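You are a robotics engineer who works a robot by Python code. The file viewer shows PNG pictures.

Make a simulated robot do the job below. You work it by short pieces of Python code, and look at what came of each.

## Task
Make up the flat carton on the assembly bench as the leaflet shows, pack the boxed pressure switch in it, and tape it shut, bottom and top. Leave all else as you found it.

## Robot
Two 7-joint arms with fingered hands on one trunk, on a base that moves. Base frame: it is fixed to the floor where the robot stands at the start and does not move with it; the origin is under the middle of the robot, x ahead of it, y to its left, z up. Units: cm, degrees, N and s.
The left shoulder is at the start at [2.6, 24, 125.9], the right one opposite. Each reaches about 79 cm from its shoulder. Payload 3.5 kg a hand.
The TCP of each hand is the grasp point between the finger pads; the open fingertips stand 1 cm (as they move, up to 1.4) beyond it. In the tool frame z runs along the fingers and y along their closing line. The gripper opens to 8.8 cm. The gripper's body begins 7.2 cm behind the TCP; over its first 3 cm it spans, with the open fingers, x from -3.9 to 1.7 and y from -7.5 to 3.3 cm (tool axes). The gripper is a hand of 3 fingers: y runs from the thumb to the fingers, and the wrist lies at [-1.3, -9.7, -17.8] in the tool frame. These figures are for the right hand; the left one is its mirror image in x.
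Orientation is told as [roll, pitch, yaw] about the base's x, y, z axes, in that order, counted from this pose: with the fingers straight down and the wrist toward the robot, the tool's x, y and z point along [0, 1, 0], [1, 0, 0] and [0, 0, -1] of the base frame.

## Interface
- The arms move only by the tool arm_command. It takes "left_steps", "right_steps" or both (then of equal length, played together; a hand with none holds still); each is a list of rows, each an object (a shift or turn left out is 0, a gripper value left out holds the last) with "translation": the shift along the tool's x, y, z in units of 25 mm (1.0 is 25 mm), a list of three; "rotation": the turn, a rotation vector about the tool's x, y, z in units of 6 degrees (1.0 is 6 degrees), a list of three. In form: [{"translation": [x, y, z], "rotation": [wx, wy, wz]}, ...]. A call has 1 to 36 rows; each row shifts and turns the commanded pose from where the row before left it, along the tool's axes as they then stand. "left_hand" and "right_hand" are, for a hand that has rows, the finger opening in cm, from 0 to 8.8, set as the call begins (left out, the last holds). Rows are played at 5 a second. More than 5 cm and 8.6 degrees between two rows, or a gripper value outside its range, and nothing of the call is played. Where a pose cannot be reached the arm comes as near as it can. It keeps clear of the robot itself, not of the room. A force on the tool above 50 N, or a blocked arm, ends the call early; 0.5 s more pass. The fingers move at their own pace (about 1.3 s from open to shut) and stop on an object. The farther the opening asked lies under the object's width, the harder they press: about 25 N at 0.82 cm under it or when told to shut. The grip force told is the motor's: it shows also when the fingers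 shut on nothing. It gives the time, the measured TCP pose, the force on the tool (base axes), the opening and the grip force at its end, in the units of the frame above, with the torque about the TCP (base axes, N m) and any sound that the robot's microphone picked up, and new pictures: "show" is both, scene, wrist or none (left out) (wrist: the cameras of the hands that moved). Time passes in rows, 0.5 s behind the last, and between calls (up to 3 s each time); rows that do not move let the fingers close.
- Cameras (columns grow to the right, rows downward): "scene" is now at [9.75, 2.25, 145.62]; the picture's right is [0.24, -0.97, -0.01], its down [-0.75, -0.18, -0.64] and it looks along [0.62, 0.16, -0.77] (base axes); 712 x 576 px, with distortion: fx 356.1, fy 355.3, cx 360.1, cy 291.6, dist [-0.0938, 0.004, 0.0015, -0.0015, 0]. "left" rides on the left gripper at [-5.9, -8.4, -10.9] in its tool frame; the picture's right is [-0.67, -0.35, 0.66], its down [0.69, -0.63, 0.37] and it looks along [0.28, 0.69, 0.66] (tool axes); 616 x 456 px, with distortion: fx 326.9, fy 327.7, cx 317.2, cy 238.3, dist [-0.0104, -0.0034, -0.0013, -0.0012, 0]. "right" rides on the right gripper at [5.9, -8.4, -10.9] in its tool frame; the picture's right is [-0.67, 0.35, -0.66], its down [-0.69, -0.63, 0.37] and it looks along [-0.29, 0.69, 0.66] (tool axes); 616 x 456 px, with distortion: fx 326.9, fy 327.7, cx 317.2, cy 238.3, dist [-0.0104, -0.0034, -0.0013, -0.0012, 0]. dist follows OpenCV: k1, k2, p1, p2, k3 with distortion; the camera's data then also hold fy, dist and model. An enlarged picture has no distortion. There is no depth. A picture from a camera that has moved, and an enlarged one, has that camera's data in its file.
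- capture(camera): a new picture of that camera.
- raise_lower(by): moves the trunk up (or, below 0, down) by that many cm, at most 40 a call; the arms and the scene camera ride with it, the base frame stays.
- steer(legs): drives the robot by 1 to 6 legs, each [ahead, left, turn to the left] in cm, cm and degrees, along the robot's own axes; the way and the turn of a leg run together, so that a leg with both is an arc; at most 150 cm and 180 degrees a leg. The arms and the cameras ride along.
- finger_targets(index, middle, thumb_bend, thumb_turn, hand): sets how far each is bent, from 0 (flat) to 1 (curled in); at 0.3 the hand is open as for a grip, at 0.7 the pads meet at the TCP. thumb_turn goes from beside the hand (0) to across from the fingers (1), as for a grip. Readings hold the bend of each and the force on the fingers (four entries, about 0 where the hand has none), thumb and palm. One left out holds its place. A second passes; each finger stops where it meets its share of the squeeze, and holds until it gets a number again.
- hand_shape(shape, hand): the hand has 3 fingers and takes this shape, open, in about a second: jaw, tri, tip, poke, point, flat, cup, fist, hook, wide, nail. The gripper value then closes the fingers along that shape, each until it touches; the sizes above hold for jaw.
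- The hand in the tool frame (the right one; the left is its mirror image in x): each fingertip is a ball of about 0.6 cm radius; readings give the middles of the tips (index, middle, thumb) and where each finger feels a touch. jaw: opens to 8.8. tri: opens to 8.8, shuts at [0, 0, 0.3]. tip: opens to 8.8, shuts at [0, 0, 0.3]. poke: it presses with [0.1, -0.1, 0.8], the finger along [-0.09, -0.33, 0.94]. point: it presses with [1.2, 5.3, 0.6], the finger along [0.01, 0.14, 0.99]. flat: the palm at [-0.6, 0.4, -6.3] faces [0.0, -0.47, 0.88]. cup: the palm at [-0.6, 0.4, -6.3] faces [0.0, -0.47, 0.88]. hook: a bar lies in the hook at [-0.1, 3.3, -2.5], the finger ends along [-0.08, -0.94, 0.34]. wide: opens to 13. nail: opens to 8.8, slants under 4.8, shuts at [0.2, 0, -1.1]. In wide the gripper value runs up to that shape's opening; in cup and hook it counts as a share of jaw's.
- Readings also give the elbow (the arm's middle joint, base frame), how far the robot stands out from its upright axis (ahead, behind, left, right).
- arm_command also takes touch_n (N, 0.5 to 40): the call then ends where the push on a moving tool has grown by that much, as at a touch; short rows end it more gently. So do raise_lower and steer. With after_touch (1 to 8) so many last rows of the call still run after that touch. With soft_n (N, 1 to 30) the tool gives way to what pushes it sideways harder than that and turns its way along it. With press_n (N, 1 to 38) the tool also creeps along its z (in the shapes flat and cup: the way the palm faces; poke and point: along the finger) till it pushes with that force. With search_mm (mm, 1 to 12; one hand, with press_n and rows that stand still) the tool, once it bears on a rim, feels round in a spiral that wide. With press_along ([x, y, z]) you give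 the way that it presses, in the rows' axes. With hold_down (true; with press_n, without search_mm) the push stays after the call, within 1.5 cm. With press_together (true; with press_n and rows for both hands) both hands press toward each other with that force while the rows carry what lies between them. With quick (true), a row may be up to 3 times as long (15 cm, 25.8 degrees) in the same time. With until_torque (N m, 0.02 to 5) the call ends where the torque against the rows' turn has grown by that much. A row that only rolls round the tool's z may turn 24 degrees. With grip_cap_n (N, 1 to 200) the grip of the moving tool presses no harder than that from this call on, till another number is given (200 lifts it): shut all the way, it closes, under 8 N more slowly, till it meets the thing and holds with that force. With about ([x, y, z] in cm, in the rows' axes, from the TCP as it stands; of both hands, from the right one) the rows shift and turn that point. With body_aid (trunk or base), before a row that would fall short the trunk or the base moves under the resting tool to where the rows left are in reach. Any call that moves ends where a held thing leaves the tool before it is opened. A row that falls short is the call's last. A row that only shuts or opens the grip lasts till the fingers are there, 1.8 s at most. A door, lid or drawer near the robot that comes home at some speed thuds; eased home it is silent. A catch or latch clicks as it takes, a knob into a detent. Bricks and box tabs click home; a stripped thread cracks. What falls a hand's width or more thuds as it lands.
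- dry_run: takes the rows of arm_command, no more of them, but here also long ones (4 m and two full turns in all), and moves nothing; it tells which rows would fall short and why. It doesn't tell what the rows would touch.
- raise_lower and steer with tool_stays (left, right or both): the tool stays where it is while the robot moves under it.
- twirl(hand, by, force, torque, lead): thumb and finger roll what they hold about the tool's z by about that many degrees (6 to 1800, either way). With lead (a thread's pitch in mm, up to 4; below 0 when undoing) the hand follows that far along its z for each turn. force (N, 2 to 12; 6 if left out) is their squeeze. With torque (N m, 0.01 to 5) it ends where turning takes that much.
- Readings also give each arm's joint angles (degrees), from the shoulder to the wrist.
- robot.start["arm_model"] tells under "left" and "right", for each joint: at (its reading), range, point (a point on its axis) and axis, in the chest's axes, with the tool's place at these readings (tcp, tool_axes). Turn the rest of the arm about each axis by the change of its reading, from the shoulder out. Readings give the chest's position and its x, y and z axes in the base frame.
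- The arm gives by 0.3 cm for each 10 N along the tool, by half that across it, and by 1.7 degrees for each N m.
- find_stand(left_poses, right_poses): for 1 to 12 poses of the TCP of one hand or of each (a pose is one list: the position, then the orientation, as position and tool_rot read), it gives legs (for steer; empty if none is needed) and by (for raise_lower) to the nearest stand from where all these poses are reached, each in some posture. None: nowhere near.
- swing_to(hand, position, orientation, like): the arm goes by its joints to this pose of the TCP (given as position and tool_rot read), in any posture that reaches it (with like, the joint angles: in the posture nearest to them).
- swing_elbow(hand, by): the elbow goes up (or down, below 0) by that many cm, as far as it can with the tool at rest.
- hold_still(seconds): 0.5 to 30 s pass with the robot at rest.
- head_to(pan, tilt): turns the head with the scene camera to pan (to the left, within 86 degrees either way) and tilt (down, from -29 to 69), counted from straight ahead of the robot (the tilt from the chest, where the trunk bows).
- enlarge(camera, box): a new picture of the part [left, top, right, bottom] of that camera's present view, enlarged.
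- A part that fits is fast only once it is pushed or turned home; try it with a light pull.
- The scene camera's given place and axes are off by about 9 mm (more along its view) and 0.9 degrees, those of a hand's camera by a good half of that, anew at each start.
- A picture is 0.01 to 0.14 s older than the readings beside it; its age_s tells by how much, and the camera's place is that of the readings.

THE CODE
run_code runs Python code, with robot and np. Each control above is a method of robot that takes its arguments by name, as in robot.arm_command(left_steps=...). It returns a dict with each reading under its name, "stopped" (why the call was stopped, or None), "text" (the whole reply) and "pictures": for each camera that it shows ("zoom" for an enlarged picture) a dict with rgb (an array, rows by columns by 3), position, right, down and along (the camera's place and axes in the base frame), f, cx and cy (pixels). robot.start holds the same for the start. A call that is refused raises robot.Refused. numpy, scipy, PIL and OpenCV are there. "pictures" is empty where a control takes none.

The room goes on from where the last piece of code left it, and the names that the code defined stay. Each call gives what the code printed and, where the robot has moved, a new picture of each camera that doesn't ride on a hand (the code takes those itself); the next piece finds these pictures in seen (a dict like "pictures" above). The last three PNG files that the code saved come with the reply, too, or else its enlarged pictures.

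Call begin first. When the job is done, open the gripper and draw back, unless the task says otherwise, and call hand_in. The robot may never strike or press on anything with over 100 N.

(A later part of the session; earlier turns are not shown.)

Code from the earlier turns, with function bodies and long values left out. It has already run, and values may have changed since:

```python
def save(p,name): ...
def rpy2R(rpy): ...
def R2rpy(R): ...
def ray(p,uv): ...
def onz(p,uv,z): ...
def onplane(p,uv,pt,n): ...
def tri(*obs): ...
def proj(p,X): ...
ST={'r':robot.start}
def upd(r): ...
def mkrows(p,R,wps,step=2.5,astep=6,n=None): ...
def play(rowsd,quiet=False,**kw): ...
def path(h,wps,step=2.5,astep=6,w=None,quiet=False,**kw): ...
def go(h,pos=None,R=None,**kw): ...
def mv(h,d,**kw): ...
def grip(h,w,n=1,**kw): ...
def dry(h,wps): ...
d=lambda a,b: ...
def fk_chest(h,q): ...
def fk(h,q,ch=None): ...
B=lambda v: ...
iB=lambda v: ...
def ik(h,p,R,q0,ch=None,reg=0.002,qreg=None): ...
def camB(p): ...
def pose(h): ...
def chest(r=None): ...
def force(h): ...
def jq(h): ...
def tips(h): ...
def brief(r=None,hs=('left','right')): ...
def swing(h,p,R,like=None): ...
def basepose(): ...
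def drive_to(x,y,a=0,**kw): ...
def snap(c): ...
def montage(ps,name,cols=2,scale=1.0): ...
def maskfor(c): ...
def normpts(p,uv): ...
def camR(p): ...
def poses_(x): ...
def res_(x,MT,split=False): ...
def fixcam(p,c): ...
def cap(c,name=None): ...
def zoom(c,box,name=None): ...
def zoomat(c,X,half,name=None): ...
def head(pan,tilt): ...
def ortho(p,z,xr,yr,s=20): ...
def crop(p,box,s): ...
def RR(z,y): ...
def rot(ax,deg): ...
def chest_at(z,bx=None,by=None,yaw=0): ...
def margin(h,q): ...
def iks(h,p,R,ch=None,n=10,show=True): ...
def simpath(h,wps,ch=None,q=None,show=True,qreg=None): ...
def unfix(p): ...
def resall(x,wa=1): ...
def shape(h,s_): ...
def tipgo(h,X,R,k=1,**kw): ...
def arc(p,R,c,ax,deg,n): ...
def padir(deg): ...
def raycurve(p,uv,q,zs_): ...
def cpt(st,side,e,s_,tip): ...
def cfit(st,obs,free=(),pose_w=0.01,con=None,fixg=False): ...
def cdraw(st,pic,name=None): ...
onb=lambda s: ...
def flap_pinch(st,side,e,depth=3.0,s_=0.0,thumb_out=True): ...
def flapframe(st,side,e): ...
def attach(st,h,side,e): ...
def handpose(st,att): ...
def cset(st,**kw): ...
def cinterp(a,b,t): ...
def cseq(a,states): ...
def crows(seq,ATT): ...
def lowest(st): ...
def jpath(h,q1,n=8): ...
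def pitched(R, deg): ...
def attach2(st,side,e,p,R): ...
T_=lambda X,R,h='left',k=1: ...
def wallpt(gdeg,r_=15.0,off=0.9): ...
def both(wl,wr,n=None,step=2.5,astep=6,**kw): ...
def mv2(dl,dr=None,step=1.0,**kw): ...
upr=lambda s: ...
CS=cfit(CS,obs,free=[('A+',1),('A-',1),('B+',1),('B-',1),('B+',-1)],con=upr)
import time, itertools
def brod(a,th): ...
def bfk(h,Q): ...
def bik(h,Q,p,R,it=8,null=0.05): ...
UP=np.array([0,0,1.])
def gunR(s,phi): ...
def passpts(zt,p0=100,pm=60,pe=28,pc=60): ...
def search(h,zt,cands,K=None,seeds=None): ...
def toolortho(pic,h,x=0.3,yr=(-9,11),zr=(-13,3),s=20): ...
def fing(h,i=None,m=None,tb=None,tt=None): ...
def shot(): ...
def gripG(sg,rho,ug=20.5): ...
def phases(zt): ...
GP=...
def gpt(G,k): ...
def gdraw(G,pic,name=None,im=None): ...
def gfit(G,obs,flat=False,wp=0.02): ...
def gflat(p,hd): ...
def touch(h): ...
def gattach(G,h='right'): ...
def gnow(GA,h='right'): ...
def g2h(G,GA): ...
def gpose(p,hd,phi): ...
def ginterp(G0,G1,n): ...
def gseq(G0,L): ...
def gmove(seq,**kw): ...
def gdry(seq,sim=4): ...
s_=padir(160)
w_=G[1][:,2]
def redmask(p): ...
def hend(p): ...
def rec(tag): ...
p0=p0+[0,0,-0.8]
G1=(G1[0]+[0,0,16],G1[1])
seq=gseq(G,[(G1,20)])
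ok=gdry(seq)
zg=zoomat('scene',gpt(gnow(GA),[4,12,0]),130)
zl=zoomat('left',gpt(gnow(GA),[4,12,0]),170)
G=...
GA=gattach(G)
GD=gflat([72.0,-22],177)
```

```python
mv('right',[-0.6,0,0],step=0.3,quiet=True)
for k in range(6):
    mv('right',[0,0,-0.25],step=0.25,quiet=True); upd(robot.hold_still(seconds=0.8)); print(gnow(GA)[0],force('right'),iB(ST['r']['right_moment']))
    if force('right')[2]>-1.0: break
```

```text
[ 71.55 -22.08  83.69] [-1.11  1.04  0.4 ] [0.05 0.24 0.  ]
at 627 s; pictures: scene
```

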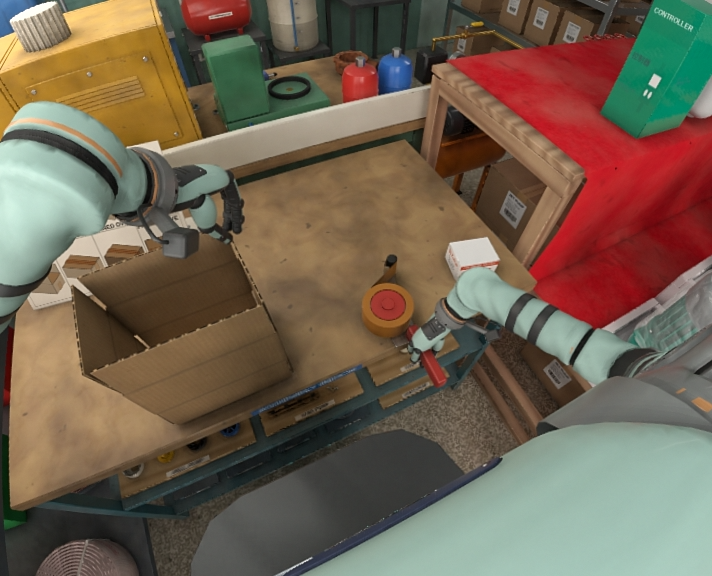

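```python
def gun_release():
    fing('right',None,None,0.4,None); fing('right',0.7,0.7); fing('right',0.42,0.42,0.35,1.0); brief(hs=('right',))
    mv('right',[0,0,9],step=1.0,quiet=True); shape('right','jaw')
gun_release()
go('right',[54,-18,100],rpy2R([0,0,70]),quiet=True)
zg=zoomat('scene',[58,-18,84],120,'a.png')
S=head(8,52)
```

```text
{'thumb_bend': 0.4} -> [0.84, 0.9, 0.38, 0.69] [[0.38, -0.37, -2.51], [-0.76, -1.01, -3.28], [4.41, -3.8, -0.73]] [14.8, 30.2, 0.1, 0.0, 0.0, 25.8]
{'index': 0.7, 'middle': 0.7} -> [0.75, 0.74, 0.4, 0.69] [[0.6, 0.1, -0.6], [-0.96, 0.1, -0.44], [4.14, -4.02, -0.6]] [0.1, 0.0, 0.0, 0.1, 0.0, 1.7]
{'index': 0.42, 'middle': 0.42, 'thumb_bend': 0.35, 'thumb_turn': 1.0} -> [0.42, 0.42, 0.35, 0.98] [[0.5, 3.56, 0.43], [-0.87, 3.58, 0.26], [0.01, -4.44, 0.21]] [0.0, 0.0, 0.0, 0.0, 0.0, 2.0]
t=630.7 stopped=None
 right: p=[ 51.48 -19.25  78.35] rpy=[-2.4  4.1 90.1] F=[0.  1.1 1.8] M=[-0.03 -0.04  0.04] w=6.68 g=1.7 ff=[0.0, 0.0, 0.0, 0.0, 0.0, 2.0] j=[  2  41 -22  88  96 -79 -65] elb=[ 25. -33. 107.]
at 637 s; pictures: scene, a.png
```

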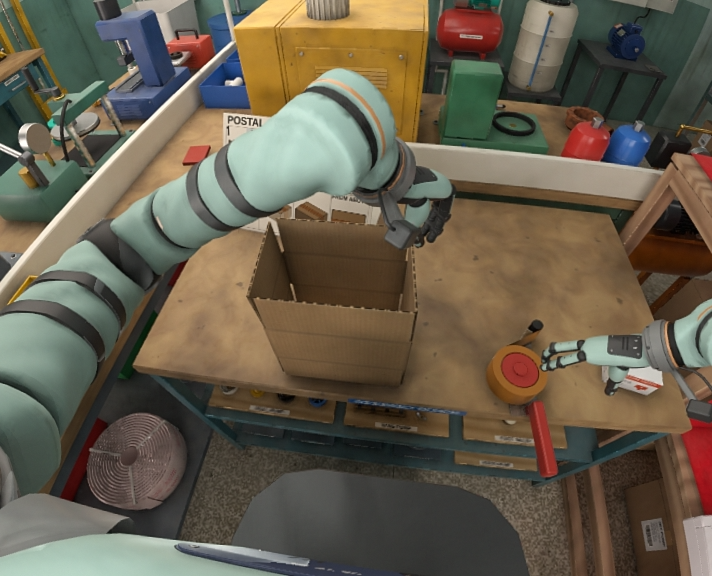

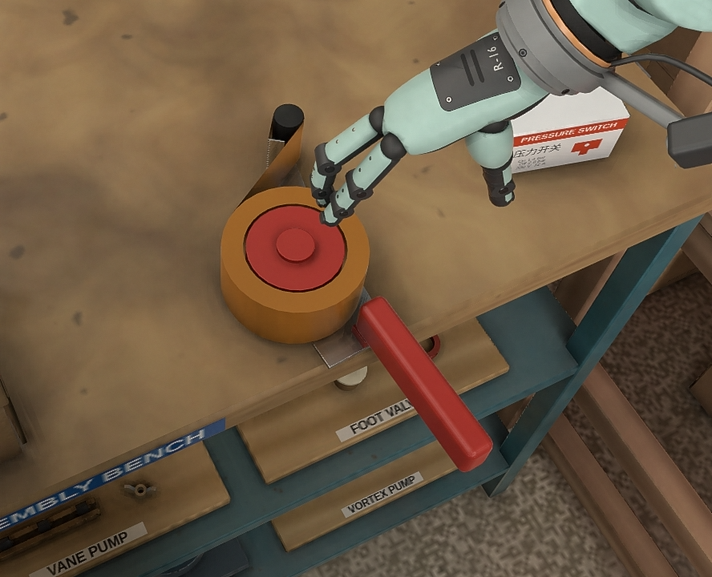

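```python
both([([64,32,118],rpy2R([0,10,-70]),10)],[([62,-14,112],rpy2R([0,10,70]),10)],quiet=True)
r=drive_to(19,19,0); shape('left','flat'); shape('right','flat'); S=head(0,52)
zs=zoomat('scene',CS['p'],170,'b.png'); cdraw(CS,zs,'b.png'); brief(); print(ST['r']['left_fingertips'],ST['r']['right_fingertips'])
```

```text
base (array([19.03, 19.42]), -0.40000000000000036) None
t=644.8 stopped=None
 left: p=[ 61.99  41.46 117.74] rpy=[  0.   10.  -69.9] F=[-0.1 -0.5  0.5] M=[ 0.04  0.05 -0.03] w=8.07 g=0.0 ff=[0.0, 0.1, 0.1, 0.0, 0.1, 0.0] j=[  50   59  -23  108  128 -114   19] elb=[ 42.  65. 124.]
 right: p=[ 59.84  -4.62 111.93] rpy=[-0. 10. 70.] F=[ 0.4  0.1 -0.6] M=[-0.02  0.01 -0.05] w=8.06 g=0.1 ff=[0.0, 0.0, 0.0, 0.0, 0.0, 0.1] j=[ 43  65 -29 113 121 -98   8] elb=[ 38. -29. 123.]
[[-1.0, 8.09, -1.91], [0.86, 8.88, -1.7], [-3.44, 4.72, -3.91]] [[0.97, 8.17, -2.19], [-1.0, 8.97, -1.65], [3.46, 4.7, -3.93]]
at 645 s; pictures: scene, b.png
```

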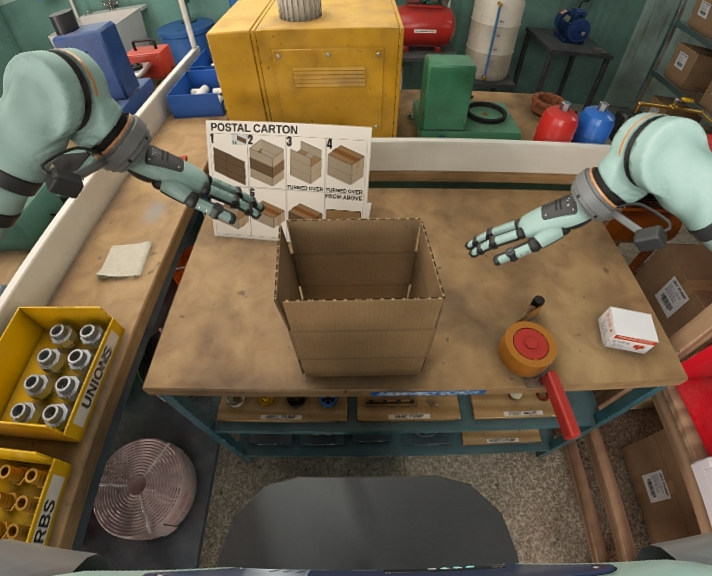

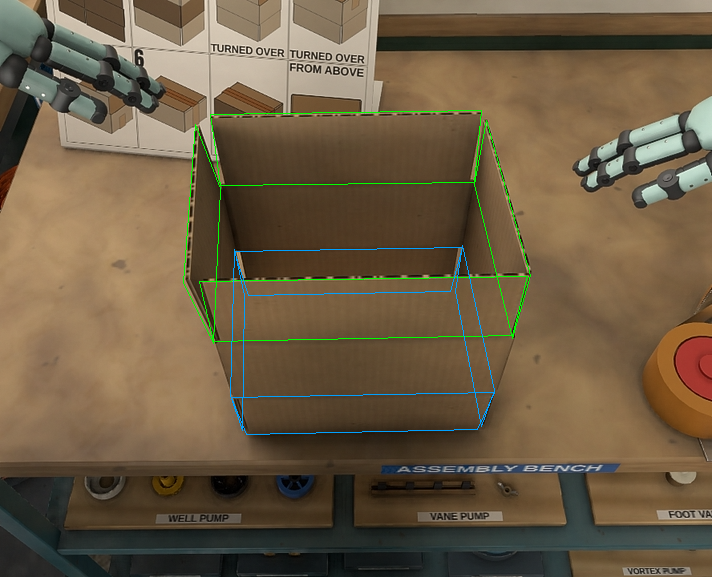

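```python
def flap_tip(st,side,e,f,r_=6.3,off=0.65,s_=0.0):
    s2=cset(st,f={(side,e):f}); o=cpt(s2,side,e,s_,0); t0=cpt(s2,side,e,0,1)-cpt(s2,side,e,0,0); t0/=np.linalg.norm(t0)
    s3=cset(st,f={(side,e):f-90}); n=cpt(s3,side,e,0,1)-cpt(s3,side,e,0,0); n/=np.linalg.norm(n)
    return o+t0*r_+n*off
def flatR(yaw,slope): return rot([0,0,1],yaw)@rpy2R([0,slope-28,0])
FT_={'left':np.array([0.86,8.88,-1.7]),'right':np.array([-1.0,8.97,-1.65])}
def tp(h,X,R,n=1): return (np.array(X,float)-R@FT_[h],R,n)
RL=flatR(-75,46); RRr=flatR(75,46)
wl=[tp('left',flap_tip(CS,'A+',1,-6,off=4)+[0,0,5],RL,5),tp('left',flap_tip(CS,'A+',1,-6,off=1.5),RL,4)]
wr=[tp('right',flap_tip(CS,'A-',1,0,off=4)+[0,0,5],RRr,5),tp('right',flap_tip(CS,'A-',1,-6,off=1.5),RRr,4)]
r=both(wl,wr)
fs=np.arange(-4,61,4)
r=both([tp('left',flap_tip(CS,'A+',1,f),RL) for f in fs],[tp('right',flap_tip(CS,'A-',1,f),RRr) for f in fs]); upd(robot.hold_still(seconds=1)); brief()
zs=zoomat('scene',CS['p']+[0,0,5],130,'b.png'); cdraw(cset(CS,f={('A+',1):60,('A-',1):60}),zs,'c.png');
```

```text
t=647.1 stopped=None
 left: p=[ 63.18  43.1  105.42] rpy=[ -0.2  17.9 -74.9] F=[-0.7  1.  -0.2] M=[-0.02  0.   -0.01] w=8.07 g=0.1 ff=[0.0, 0.1, 0.0, 0.0, 0.1, 0.0] j=[  40   50  -27  102  113 -114    6] elb=[ 40.  63. 118.]
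 right: p=[ 63.44  -2.26 105.86] rpy=[ 0.  18.2 74.9] F=[-0.1  0.8  0.3] M=[ 0.01  0.02 -0.01] w=8.06 g=0.0 ff=[0.0, 0.0, 0.1, 0.0, 0.0, 0.0] j=[  49   54  -40  101  112 -102    4] elb=[ 42. -25. 121.]
t=651.0 stopped=None
 left: p=[ 63.13  35.78 103.65] rpy=[  0.4  17.8 -75. ] F=[-0.1  3.2  3.1] M=[-0.17 -0.06  0.06] w=8.07 g=0.0 ff=[0.0, 3.3, 0.0, 0.0, 0.1, 0.0] j=[  44   41  -34  102  105 -112   12] elb=[ 43.  59. 115.]
 right: p=[ 62.87   4.68 103.38] rpy=[ 0.  17.3 74.5] F=[-0.1 -2.6  4. ] M=[ 0.3  -0.11 -0.1 ] w=0.01 g=0.1 ff=[0.0, 4.4, 0.1, 0.0, 0.0, 0.0] j=[  51   45  -45  101  105 -100   11] elb=[ 44. -21. 119.]
t=652.0 stopped=None
 left: p=[ 63.16  35.71 103.66] rpy=[  0.3  17.4 -75. ] F=[0.9 0.7 5.1] M=[-0.28 -0.11  0.  ] w=8.07 g=0.0 ff=[0.1, 3.2, 0.0, 0.0, 0.1, 0.0] j=[  44   41  -33  102  105 -112   12] elb=[ 43.  59. 116.]
 right: p=[ 62.85   4.7  103.68] rpy=[ 0.  17.  74.6] F=[ 0.7 -0.   4.9] M=[ 0.47 -0.2  -0.08] w=0.01 g=0.1 ff=[0.0, 4.8, 0.0, 0.1, 0.0, 0.0] j=[  50   45  -44  101  105 -100   11] elb=[ 44. -21. 119.]
at 652 s; pictures: scene, b.png, c.png
```

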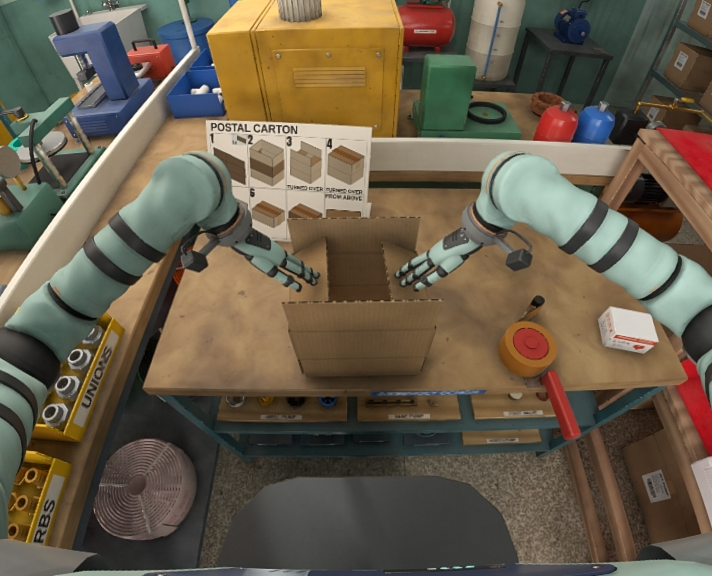

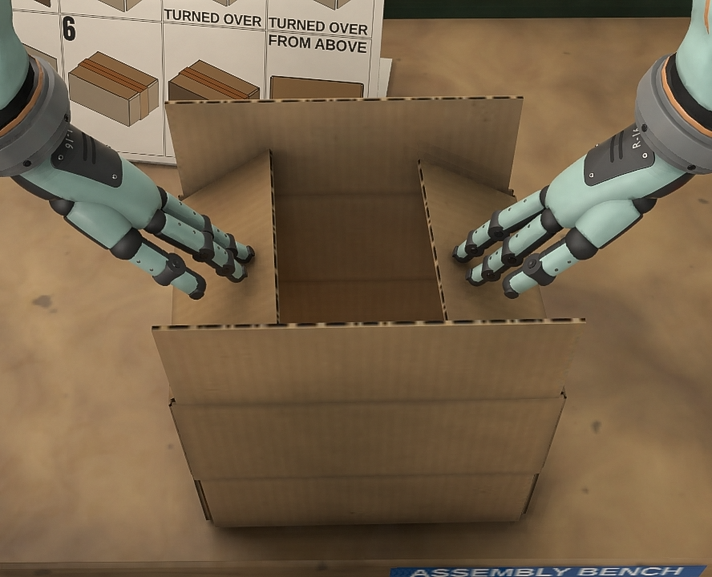

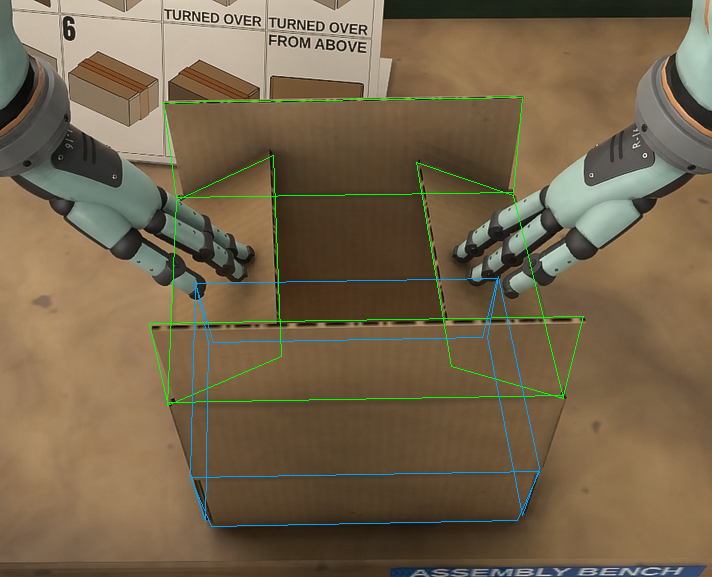

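```python
def foldshort(fs,slope=46,r_=6.3):
    RL=flatR(-75,slope); RRr=flatR(75,slope)
    r=both([tp('left',flap_tip(CS,'A+',1,f,r_),RL) for f in fs],[tp('right',flap_tip(CS,'A-',1,f,r_),RRr) for f in fs],quiet=True); upd(robot.hold_still(seconds=1)); brief()
foldshort(np.arange(63,79,3)); foldshort(np.arange(81,94,3),48)
zs=zoomat('scene',CS['p']+[0,0,5],130,'b.png')
```

```text
t=654.7 stopped=None
 left: p=[ 63.63  34.63 101.84] rpy=[  0.1  17.1 -75.7] F=[-2.9  0.8  8.2] M=[-0.69 -0.21 -0.26] w=8.07 g=0.0 ff=[0.0, 7.7, 0.0, 0.0, 0.0, 0.1] j=[  42   38  -33   98  101 -111    9] elb=[ 43.  57. 114.]
 right: p=[ 62.66   5.56 101.7 ] rpy=[-0.1 17.9 74.6] F=[ 3.4 -2.7  7.1] M=[ 0.54 -0.28 -0.35] w=0.01 g=0.2 ff=[0.0, 7.2, 0.0, 0.1, 0.0, 0.0] j=[ 50  42 -46 100 101 -99  11] elb=[ 44. -20. 118.]
t=657.2 stopped=None
 left: p=[ 63.54  34.75 100.03] rpy=[ -0.1  20.7 -74.9] F=[-1.  -2.3  5. ] M=[-0.39 -0.13 -0.14] w=8.07 g=0.1 ff=[0.0, 4.5, 0.1, 0.0, 0.1, 0.1] j=[  43   36  -36   96   99 -112   10] elb=[ 43.  57. 114.]
 right: p=[ 62.87   5.92 100.12] rpy=[-0.1 20.1 75.4] F=[1.8 0.2 4.9] M=[ 0.39 -0.18 -0.14] w=0.01 g=0.3 ff=[0.0, 4.4, 0.0, 0.0, 0.0, 0.1] j=[  50   40  -48   97  100 -100   10] elb=[ 44. -19. 118.]
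at 657 s; pictures: scene, b.png
```

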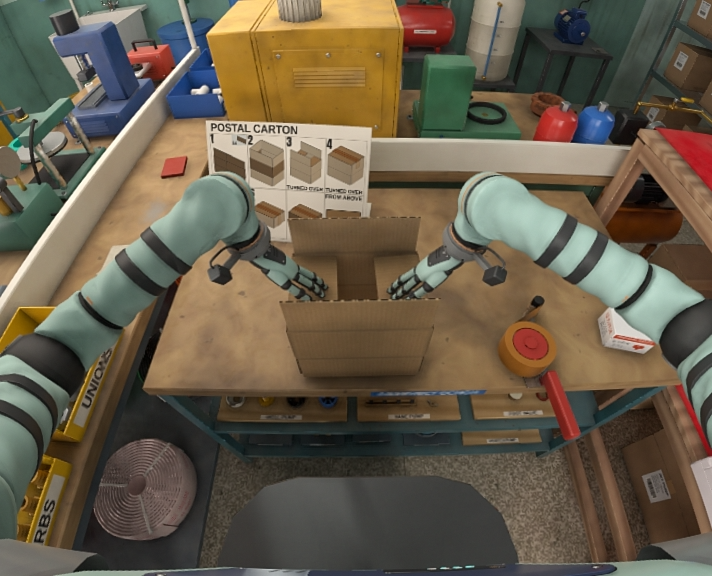

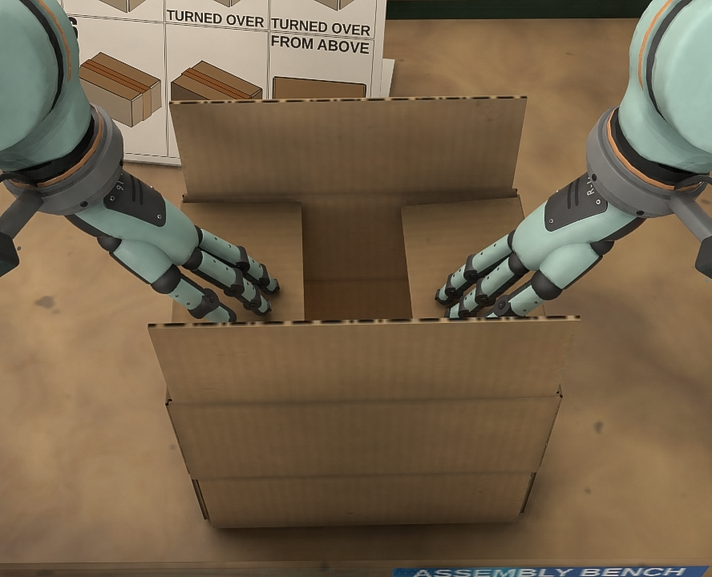

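```python
foldshort(np.arange(96,103,3),52); foldshort(np.arange(105,112,3),55)
zs=zoomat('scene',CS['p']+[0,0,5],130,'a.png')
r=mv2([0,1,5],[0,-1,5],step=0.6,quiet=True); r=mv2([0,6,8],[0,-6,8],step=2,quiet=True)
zs=zoomat('scene',CS['p']+[0,0,5],130,'b.png'); Lc=cap('left'); Rc=cap('right'); montage([Lc,Rc],'c.png')
```

```text
t=659.5 stopped=None
 left: p=[63.76 34.57 99.68] rpy=[ -0.1  24.4 -74.8] F=[ 0.3 -2.2  2.6] M=[-0.29 -0.08 -0.03] w=8.07 g=0.1 ff=[0.0, 2.9, 0.0, 0.0, 0.0, 0.0] j=[  45   36  -39   95   99 -114   13] elb=[ 44.  56. 115.]
 right: p=[62.64  5.94 99.79] rpy=[ 0.4 24.8 75.4] F=[1.2 2.3 2.5] M=[ 0.24 -0.07  0.  ] w=0.01 g=0.0 ff=[0.0, 2.8, 0.0, 0.1, 0.0, 0.1] j=[  53   39  -52   96  101 -103   14] elb=[ 45. -18. 118.]
t=661.9 stopped=None
 left: p=[63.67 34.59 99.46] rpy=[  0.1  27.  -74.7] F=[ 1.5 -1.9  2.1] M=[-0.23 -0.13  0.06] w=8.07 g=0.0 ff=[0.1, 2.6, 0.0, 0.0, 0.0, 0.0] j=[  46   35  -41   94   99 -115   15] elb=[ 45.  56. 115.]
 right: p=[62.8   5.86 99.5 ] rpy=[-0.2 26.8 75.2] F=[-0.1  0.3  1.8] M=[ 0.2  -0.04  0.03] w=0.01 g=0.0 ff=[0.6, 1.7, 0.0, 0.0, 0.0, 0.0] j=[  53   38  -52   95  100 -105   15] elb=[ 46. -17. 118.]
at 665 s; pictures: scene, a.png, b.png, c.png
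```

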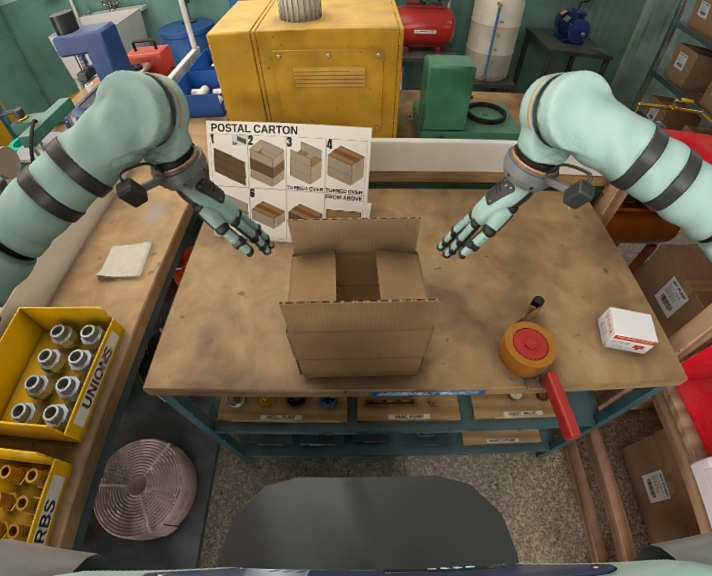

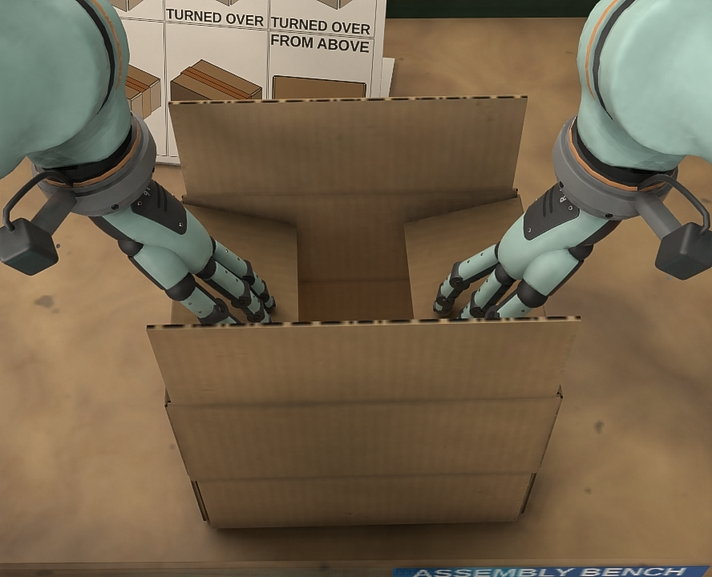

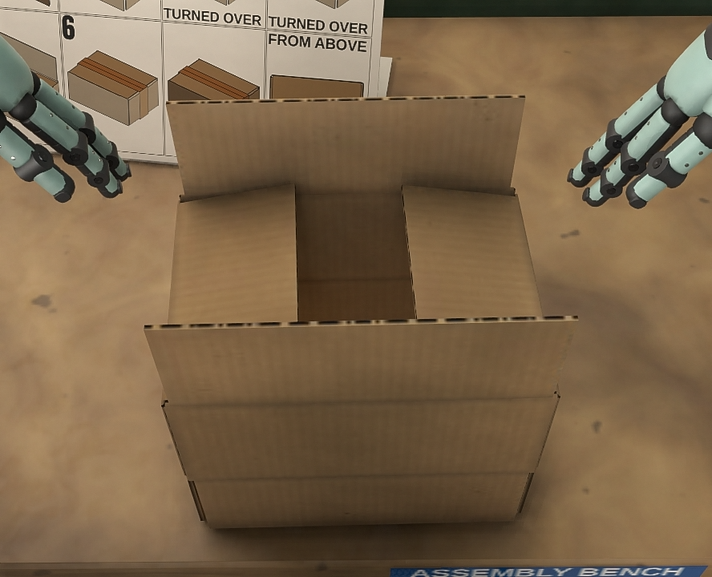

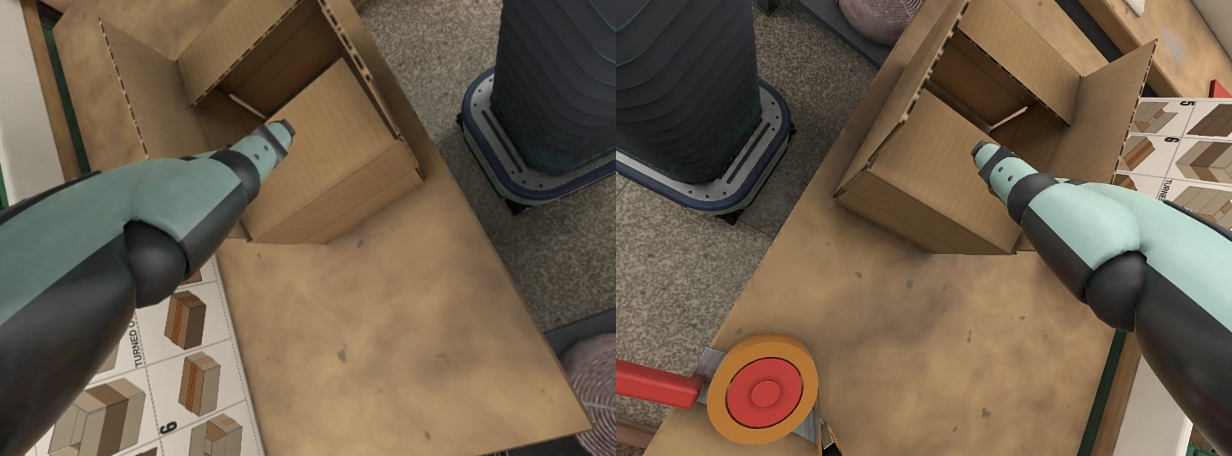

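```python
obs=[(zs,(166,101),('B-',1,1,1)),(zs,(525,96),('B-',1,-1,1)),(zs,(144,327),('B+',1,1,1)),(zs,(578,319),('B+',1,-1,1)),(zs,(163,405),('B+',1,1,0)),(zs,(560,396),('B+',1,-1,0)),(zs,(187,480),('B+',-1,1,0)),(zs,(534,473),('B+',-1,-1,0)),(zs,(205,528),('B+',-1,1,1)),(zs,(519,522),('B+',-1,-1,1)),(zs,(296,184),('A+',1,-1,1)),(zs,(402,186),('A-',1,-1,1)),(zs,(180,199),('B-',1,1,0)),(zs,(516,193),('B-',1,-1,0))]
CS=cfit(cset(CS,f={('A+',1):80,('A-',1):80}),obs,free=[('A+',1),('A-',1),('B+',1),('B-',1)],con=upr)
def gripG(sg,rho,ug=20.5):
    R=GA[1].T; return -R@GA[0],R
cands=list(itertools.product((1,),(0,),(135,145,155,165,175),(48,52,56,60),(-16,-8,0,8,16),(114,124,136)))
for zt in (98.9,90.8):
    K1,K2=phases(zt); out={}
    for nm,K in (('p1',K1),('p2',K2),('all',K1+K2[1:])):
        sc,Qs=search('right',zt,cands,K=K,seeds=[[30,35,-15,100,90,-60,65]]); out[nm]=sc
        for hd in (135,145,155,165,175):
            idx=sorted([i for i,c in enumerate(cands) if c[2]==hd],key=lambda i:-sc[i])[:4]
            print(zt,nm,hd,[(cands[i][3:],int(sc[i])) for i in idx])
```

```text
p [66.3  20.25 93.65] axes [[-0.011, 1.0, -0.0], [-1.0, -0.011, 0.001], [0.001, 0.0, 1.0]] skew -2.0 {('A+', 1): np.float64(80.0), ('A-', 1): np.float64(78.5), ('B+', 1): np.float64(-0.4), ('B-', 1): np.float64(-5.8)} res [0.03 0.06 0.02 0.03 0.04 0.09 0.03 0.13 0.24 0.33 0.23 0.18 0.12 0.08]
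98.9 p1 135 [((60, 8, 114), 30), ((60, 16, 114), 26), ((60, 0, 114), 25), ((56, 8, 114), 25)]
98.9 p1 145 [((56, 0, 114), 30), ((48, 0, 124), 25), ((56, 8, 114), 24), ((52, 0, 114), 24)]
98.9 p1 155 [((52, -8, 114), 25), ((56, 8, 114), 24), ((48, -8, 114), 24), ((60, 16, 114), 23)]
98.9 p1 165 [((56, 16, 114), 26), ((56, 8, 114), 25), ((48, -8, 114), 25), ((52, 0, 114), 23)]
98.9 p1 175 [((56, 8, 114), 25), ((52, 0, 114), 25), ((52, 16, 124), 24), ((48, 16, 124), 22)]
98.9 p2 135 [((60, 8, 114), 18), ((52, 8, 124), 18), ((56, 8, 114), 18), ((48, 8, 124), 18)]
98.9 p2 145 [((60, 8, 114), 17), ((60, 0, 114), 16), ((48, 0, 124), 16), ((52, 0, 124), 16)]
98.9 p2 155 [((60, 0, 114), 16), ((56, 0, 114), 15), ((60, -8, 114), 14), ((56, -8, 114), 13)]
98.9 p2 165 [((60, 16, 136), 16), ((52, -8, 114), 15), ((56, 16, 136), 15), ((56, -8, 114), 14)]
98.9 p2 175 [((60, 8, 136), 20), ((56, 8, 136), 19), ((60, 16, 136), 15), ((48, -16, 114), 14)]
98.9 all 135 [((60, 8, 114), 18), ((52, 8, 124), 18), ((48, 8, 124), 18), ((56, 8, 114), 18)]
98.9 all 145 [((60, 8, 114), 17), ((60, 0, 114), 16), ((48, 0, 124), 16), ((52, 0, 124), 16)]
98.9 all 155 [((56, 0, 114), 15), ((60, 0, 114), 14), ((56, -8, 114), 13), ((48, -8, 124), 13)]
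98.9 all 165 [((52, -8, 114), 15), ((48, 16, 136), 12), ((56, -8, 114), 12), ((48, -8, 114), 12)]
98.9 all 175 [((48, 8, 136), 13), ((48, -16, 114), 11), ((48, 16, 136), 9), ((52, -16, 114), 5)]
90.8 p1 135 [((56, 8, 114), 26), ((52, 0, 114), 23), ((56, 0, 114), 23), ((48, 0, 114), 22)]
90.8 p1 145 [((52, 0, 114), 26), ((52, -8, 114), 19), ((48, -8, 114), 19), ((56, 0, 114), 19)]
90.8 p1 155 [((48, -8, 114), 23), ((52, 0, 114), 18), ((52, 8, 114), 18), ((56, 16, 114), 17)]
90.8 p1 165 [((52, 8, 114), 20), ((52, 16, 114), 18), ((48, 0, 114), 17), ((56, 16, 114), 16)]
90.8 p1 175 [((48, 16, 124), 28), ((52, 16, 114), 24), ((48, 0, 114), 19), ((56, 8, 114), 18)]
90.8 p2 135 [((56, 8, 114), 18), ((60, 8, 114), 18), ((52, 8, 114), 18), ((60, 16, 114), 16)]
90.8 p2 145 [((48, 0, 114), 16), ((52, 0, 114), 16), ((56, 0, 114), 16), ((60, 0, 114), 15)]
90.8 p2 155 [((60, -8, 114), 13), ((56, -8, 114), 13), ((52, 0, 114), 13), ((52, -8, 114), 13)]
90.8 p2 165 [((60, 16, 136), 14), ((56, 16, 136), 13), ((60, 0, 136), 12), ((52, 16, 136), 12)]
90.8 p2 175 [((60, 16, 124), 17), ((56, 16, 124), 15), ((60, 8, 136), 15), ((56, 8, 136), 14)]
90.8 all 135 [((56, 8, 114), 18), ((60, 8, 114), 18), ((52, 8, 114), 18), ((60, 16, 114), 15)]
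90.8 all 145 [((48, 0, 114), 16), ((52, 0, 114), 16), ((56, 0, 114), 16), ((56, 8, 114), 15)]
90.8 all 155 [((52, -8, 114), 13), ((48, -8, 114), 12), ((52, 0, 114), 12), ((48, 16, 136), 10)]
90.8 all 165 [((48, -16, 114), 9), ((48, -8, 114), 9), ((52, -8, 114), 5), ((52, 16, 124), 2)]
90.8 all 175 [((48, 16, 124), 11), ((48, -16, 114), 2), ((48, 8, 124), 1), ((52, 8, 124), 1)]
at 665 s; pictures: none, as the robot has not moved
```

```python
both([([62,46,112],rpy2R([0,5,-60]),6)],[([56,4,116],rpy2R([0,0,30]),10)],quiet=True)
shape('right','jaw')
Xr,Rr=flap_pinch(CS,'B+',1,depth=3.0); print(Xr,R2rpy(Rr))
r=path('right',[(Xr+[0,0,9],Rr),(Xr,Rr)],w=4,step=1.5); r=grip('right',0,n=5,grip_cap_n=200)
ATT={'right':attach(CS,'right','B+',1)}
def cup(p,hd): return np.array([p[0],p[1],93.6]),np.c_[padir(hd),padir(hd+90),UP]
p_,R_=cup([70.7,14],145); C1=cset(CS,p=np.array([68.5,19.5,CS['p'][2]]),R=rot([0,0,1],8)@CS['R']); C2=cset(CS,p=np.array([p_[0],p_[1],CS['p'][2]]),R=R_)
seq=cseq(CS,[(C1,5),(C2,22)]); print(min(min(cpt(s_,sd,-1,k,1)[0] for sd in('B+','B-') for k in (1,-1)) for s_ in seq))
r=play(crows(seq,ATT)); CS=C2
zs=zoomat('scene',CS['p'],150,'b.png'); cdraw(CS,zs,'b.png');
```

```text
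[ 57.84  19.86 104.16] [-0.03 -0.29  0.64]
t=674.2 stopped=None
 right: p=[ 57.67  19.85 104.18] rpy=[-0.4 -0.2  0.8] F=[ 0.  -0.4  0.1] M=[-0.02  0.01  0.02] w=3.98 g=0.1 ff=[0.0, 0.1, 0.1, 0.0, 0.0, 0.1] j=[  71   28  -76  118   77 -120  139] elb=[ 51. -10. 123.]
t=676.5 stopped=None
 right: p=[ 57.7   19.88 104.13] rpy=[-0.4 -0.2  0.8] F=[0.5 0.4 0. ] M=[-0.03 -0.05 -0.05] w=0.0 g=24.7 ff=[15.7, 8.4, 0.0, 0.1, 24.0, 0.0] j=[  71   28  -76  118   76 -120  139] elb=[ 51. -10. 123.]
55.999130598708874
t=683.0 stopped=None
 right: p=[ 66.16   6.66 104.12] rpy=[-0.5 -0.9 55. ] F=[-0.6 -0.7  0.2] M=[0.01 0.02 0.02] w=0.0 g=25.1 ff=[17.4, 7.4, 0.1, 0.1, 25.2, 0.0] j=[ 63  59 -68 106  89 -52  19] elb=[ 44. -25. 126.]
at 683 s; pictures: scene, b.png
```

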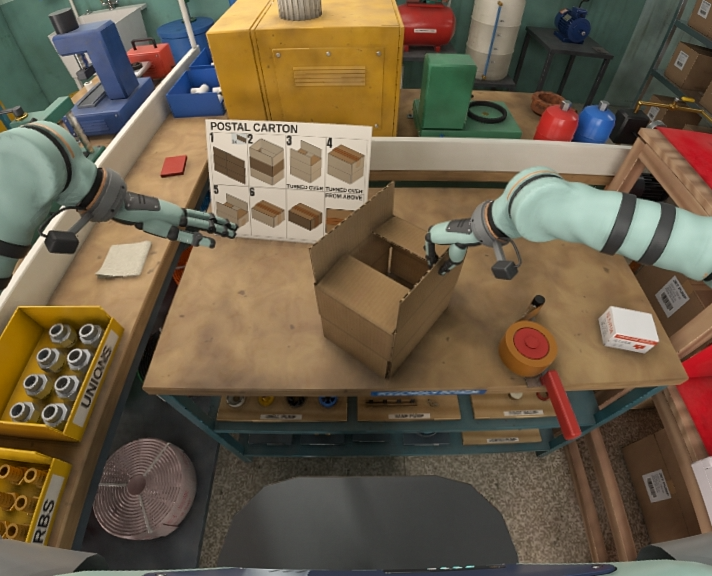

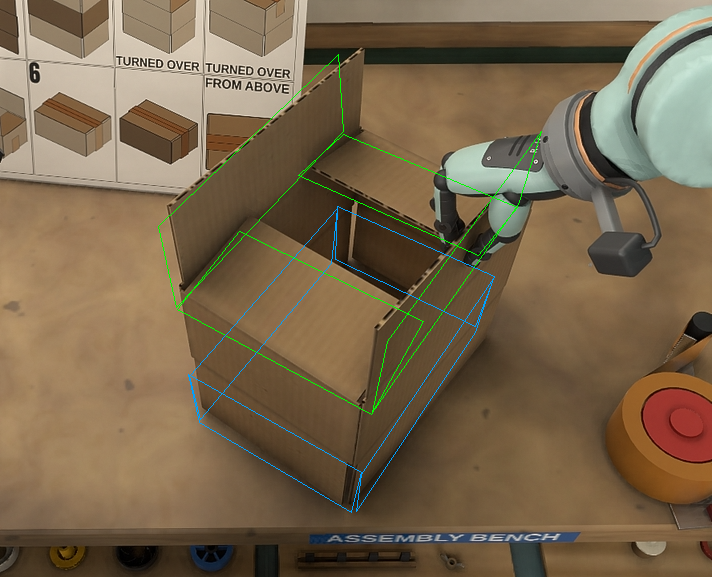

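```python
r=grip('right',3.5,n=3,quiet=True); r=path('right',[(pose('right')[0]+[0,0,6],None),([58,-8,112],rpy2R([0,10,55]))],quiet=True)
shape('right','flat')
zs=zoomat('scene',CS['p'],130,'b.png'); Lc=cap('left'); Rc=cap('right'); montage([Lc,Rc],'c.png')
```

```text
at 689 s; pictures: scene, b.png, c.png
```

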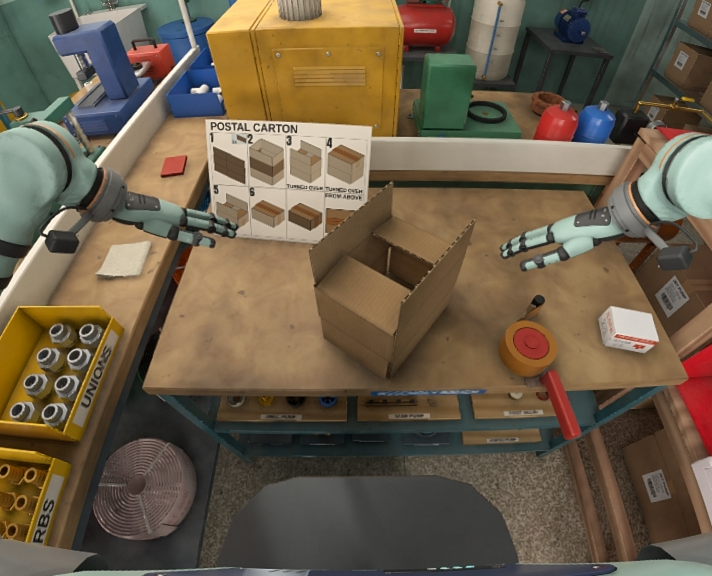

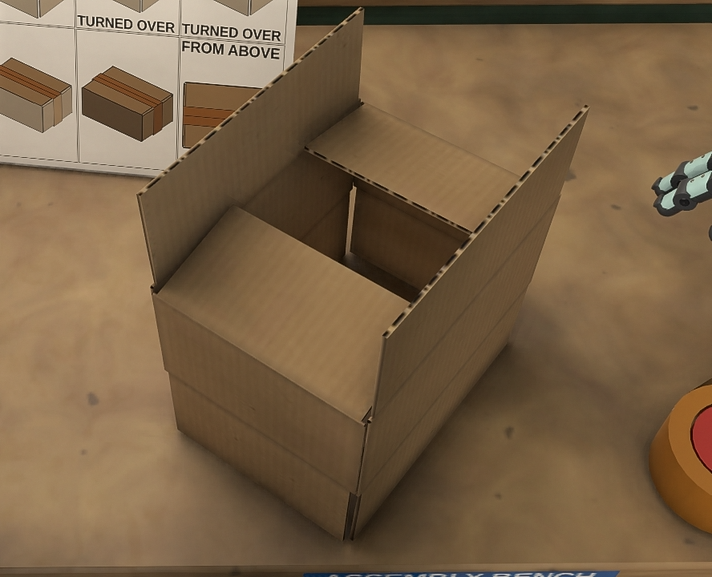

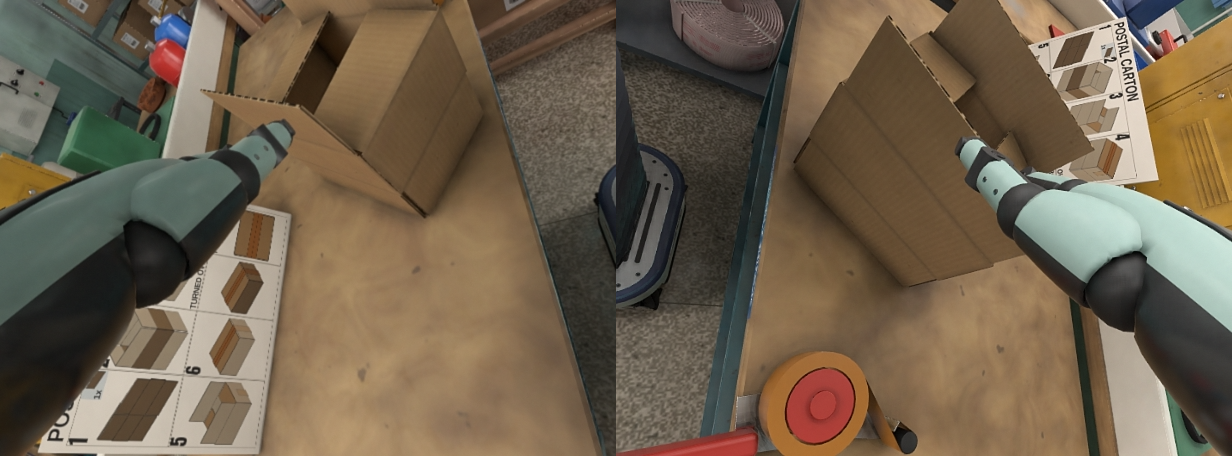

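```python
obs=[(zs,(137,195),('B-',1,1,1)),(zs,(360,7),('B-',1,-1,1)),(zs,(385,338),('B+',1,1,1)),(zs,(589,107),('B+',1,-1,1)),(zs,(367,422),('B+',1,1,0)),(zs,(151,287),('B-',1,1,0)),(zs,(358,495),('B+',-1,1,0)),(zs,(356,539),('B+',-1,1,1)),(zs,(509,344),('B+',-1,-1,1)),(zs,(236,207),('A+',1,-1,1)),(zs,(306,147),('A-',1,-1,1)),
(Lc,(201,90),('B-',1,-1,1)),(Lc,(300,104),('B-',1,1,1)),(Lc,(424,218),('B-',-1,1,1)),(Rc,(272,15),('B+',1,1,1)),(Rc,(177,161),('B+',-1,1,1)),(Rc,(291,286),('B+',-1,-1,1)),(Rc,(477,151),('B-',1,-1,1))]
CS=cfit(CS,obs,free=[('A+',1),('A-',1),('B+',1),('B-',1)],con=upr); cdraw(CS,zs,'a.png')
hdg=lambda st: np.degrees(np.arctan2(st['R'][1,0],st['R'][0,0])); print(hdg(CS))
RL=flatR(-105,46); RRr=flatR(60,46)
for h,sd,R in(('left','B-',RL),('right','B+',RRr)):
    w=[tp(h,flap_tip(CS,sd,1,-6,off=4)+[0,0,5],R)[:2]]+[tp(h,flap_tip(CS,sd,1,f),R)[:2] for f in (0,45,90)]
    simpath(h,w); dry(h,w)
```

```text
p [71.06 13.43 93.94] axes [[-0.777, 0.629, 0.004], [-0.629, -0.777, 0.001], [0.003, -0.002, 1.0]] skew -1.9 {('A+', 1): np.float64(82.2), ('A-', 1): np.float64(79.8), ('B+', 1): np.float64(0.0), ('B-', 1): np.float64(-2.2)} res [0.1  0.33 0.02 0.11 0.08 0.11 0.13 0.36 0.29 0.33 0.07 0.29 0.23 0.12
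 0.17 0.67 0.34 0.18]
141.0231199090804
   [ 80.68  32.77 111.01] [  88.   15.  -42.   11.  115. -112.  -57.] err 1.27 m 9 elb [ 53.  39. 131.]
   [ 78.17  29.67 106.47] [  81.   14.  -41.   22.  110. -109.  -51.] err 0.46 m 20 elb [ 53.  40. 127.]
   [ 75.25  26.06 105.08] [  72.   16.  -39.   43.  107. -111.  -36.] err 0.0 m 39 elb [ 52.  42. 123.]
   [ 73.78  24.28 100.82] [  67.   12.  -37.   44.  100. -108.  -37.] err 0.0 m 35 elb [ 51.  41. 120.]
7 left hand would fall short: row 4, 5 (row 4: the arm is stretched; short by 1.3 cm and 3.0 degrees; another posture of the arm reaches the last pose; with body_aid the robot looks for a place from which the rows are in reach)
left fingertips at the last pose, as now bent (base frame): [[66.0, 30.4, 100.3], [67.9, 29.6, 99.8], [63.8, 33.1, 103.2]]
   [ 57.61  -4.39 111.1 ] [ 66.  77. -62. 119. 116. -80.  18.] err 0.0 m 25 elb [ 38. -30. 132.]
   [ 60.12  -1.29 106.55] [ 56.  63. -53. 112. 107. -88.  22.] err 0.0 m 32 elb [ 41. -27. 126.]
   [ 63.03   2.33 105.16] [ 56.  53. -52. 104. 104. -92.  24.] err 0.0 m 40 elb [ 44. -24. 123.]
   [ 64.47   4.13 100.89] [ 52.  45. -50.  97.  97. -92.  21.] err 0.0 m 47 elb [ 44. -21. 119.]
4 every row is in reach
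right fingertips at the last pose, as now bent (base frame): [[64.0, 24.7, 100.2], [66.0, 24.5, 99.4], [60.4, 23.3, 103.3]]
at 689 s; pictures: scene, a.png
```

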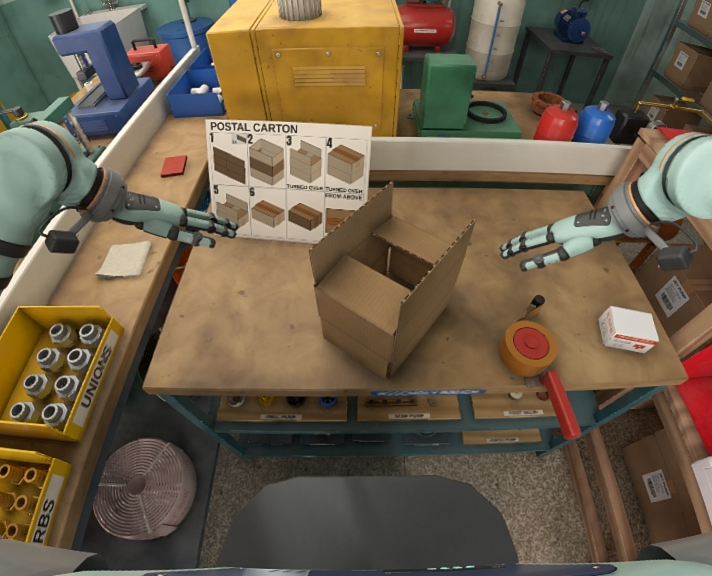

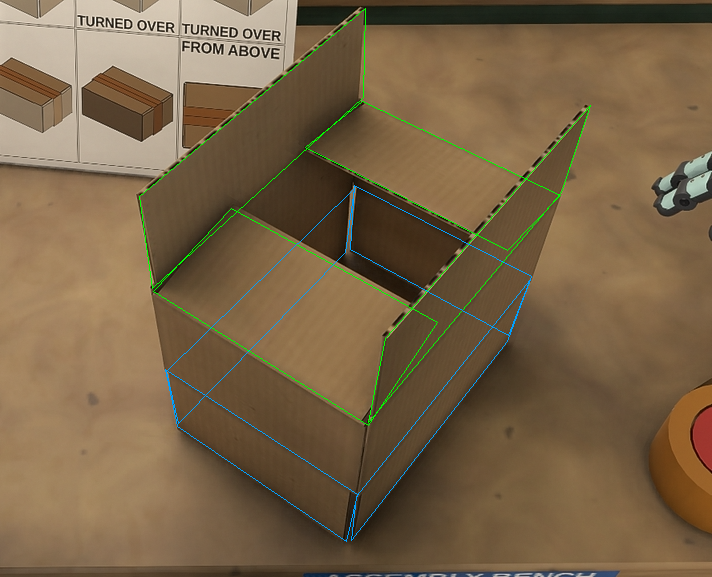

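```python
import inspect,time
brief()
print(CS); print(GP); print(GA); print(FT_)
p=cap('scene','s.png')
```

```text
t=688.5 stopped=None
 left: p=[ 62.1   45.84 111.86] rpy=[  0.2   5.3 -60.1] F=[-0.4  0.6 -0.4] M=[-0.02  0.01 -0.03] w=8.07 g=0.0 ff=[0.0, 0.0, 0.0, 0.1, 0.1, 0.0] j=[  32   58  -12  110  117 -107   13] elb=[ 37.  67. 118.]
 right: p=[ 57.81  -7.96 111.97] rpy=[ 0.2 10.3 54.8] F=[-0.1 -1.6  0.6] M=[ 0.04 -0.03  0.01] w=8.04 g=0.1 ff=[0.0, 0.0, 0.1, 0.0, 0.0, 0.0] j=[ 64  89 -64 120 118 -65   7] elb=[ 33. -32. 135.]
{'p': array([71.06, 13.43, 93.94]), 'R': array([[-0.78, -0.63,  0.  ],
       [ 0.63, -0.78, -0.  ],
       [ 0.  ,  0.  ,  1.  ]]), 'g': np.float64(-1.9339640324456688), 'f': {('A+', 1): np.float64(82.19340399668519), ('A-', 1): np.float64(79.78809971841004), ('B+', 1): np.float64(0.04056378561985485), ('B-', 1): np.float64(-2.1998037171258082), ('A+', -1): 0.0, ('A-', -1): 0.0, ('B+', -1): np.float64(0.0604724355930255), ('B-', -1): 0.0}}
{'roller': [0, 0, 2.7], 'rollerb': [0, 0, -2.6], 'hub': [6.14, 10.6, 2.9], 'hend': [3.65, 29.3, 1.7], 'hroot': [3.65, 16.5, 1.7], 'plate': [7.45, 18.14, -2.7], 'blade': [2.65, 1.15, 2.5], 'bladeb': [2.65, 1.15, -2.5]}
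(array([-20.4 ,  -3.2 ,  -4.16]), array([[-0.05,  1.  , -0.04],
       [ 1.  ,  0.05, -0.07],
       [-0.07, -0.05, -1.  ]]))
{'left': array([ 0.86,  8.88, -1.7 ]), 'right': array([-1.  ,  8.97, -1.65])}
at 689 s; pictures: s.png
```

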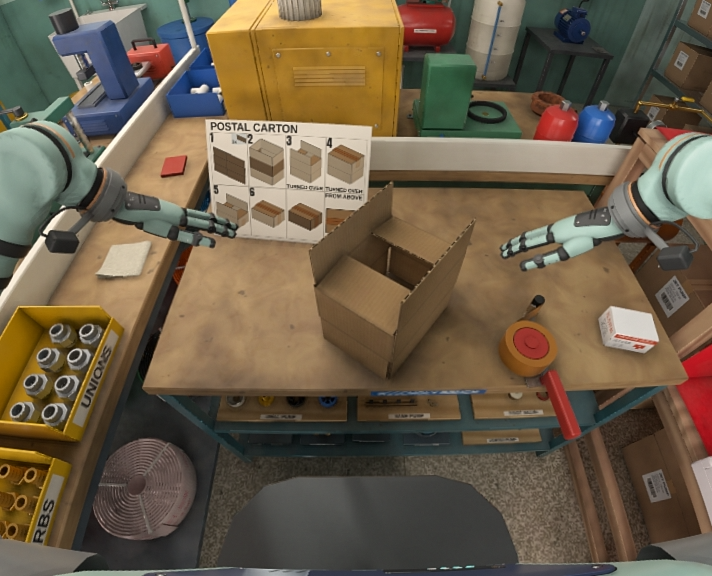

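```python
z1=zoom('scene',[200,115,380,250],'leaf.png')
z2=zoom('scene',[480,285,620,445],'gun.png')
print(chest(),basepose())
```

```text
(array([ 16.71,  19.34, 129.94]), array([[ 1.  ,  0.01,  0.02],
       [-0.01,  1.  , -0.  ],
       [-0.02,  0.  ,  1.  ]])) (array([19.04, 19.36]), -0.40000000000000036)
at 689 s; pictures: leaf.png, gun.png
```

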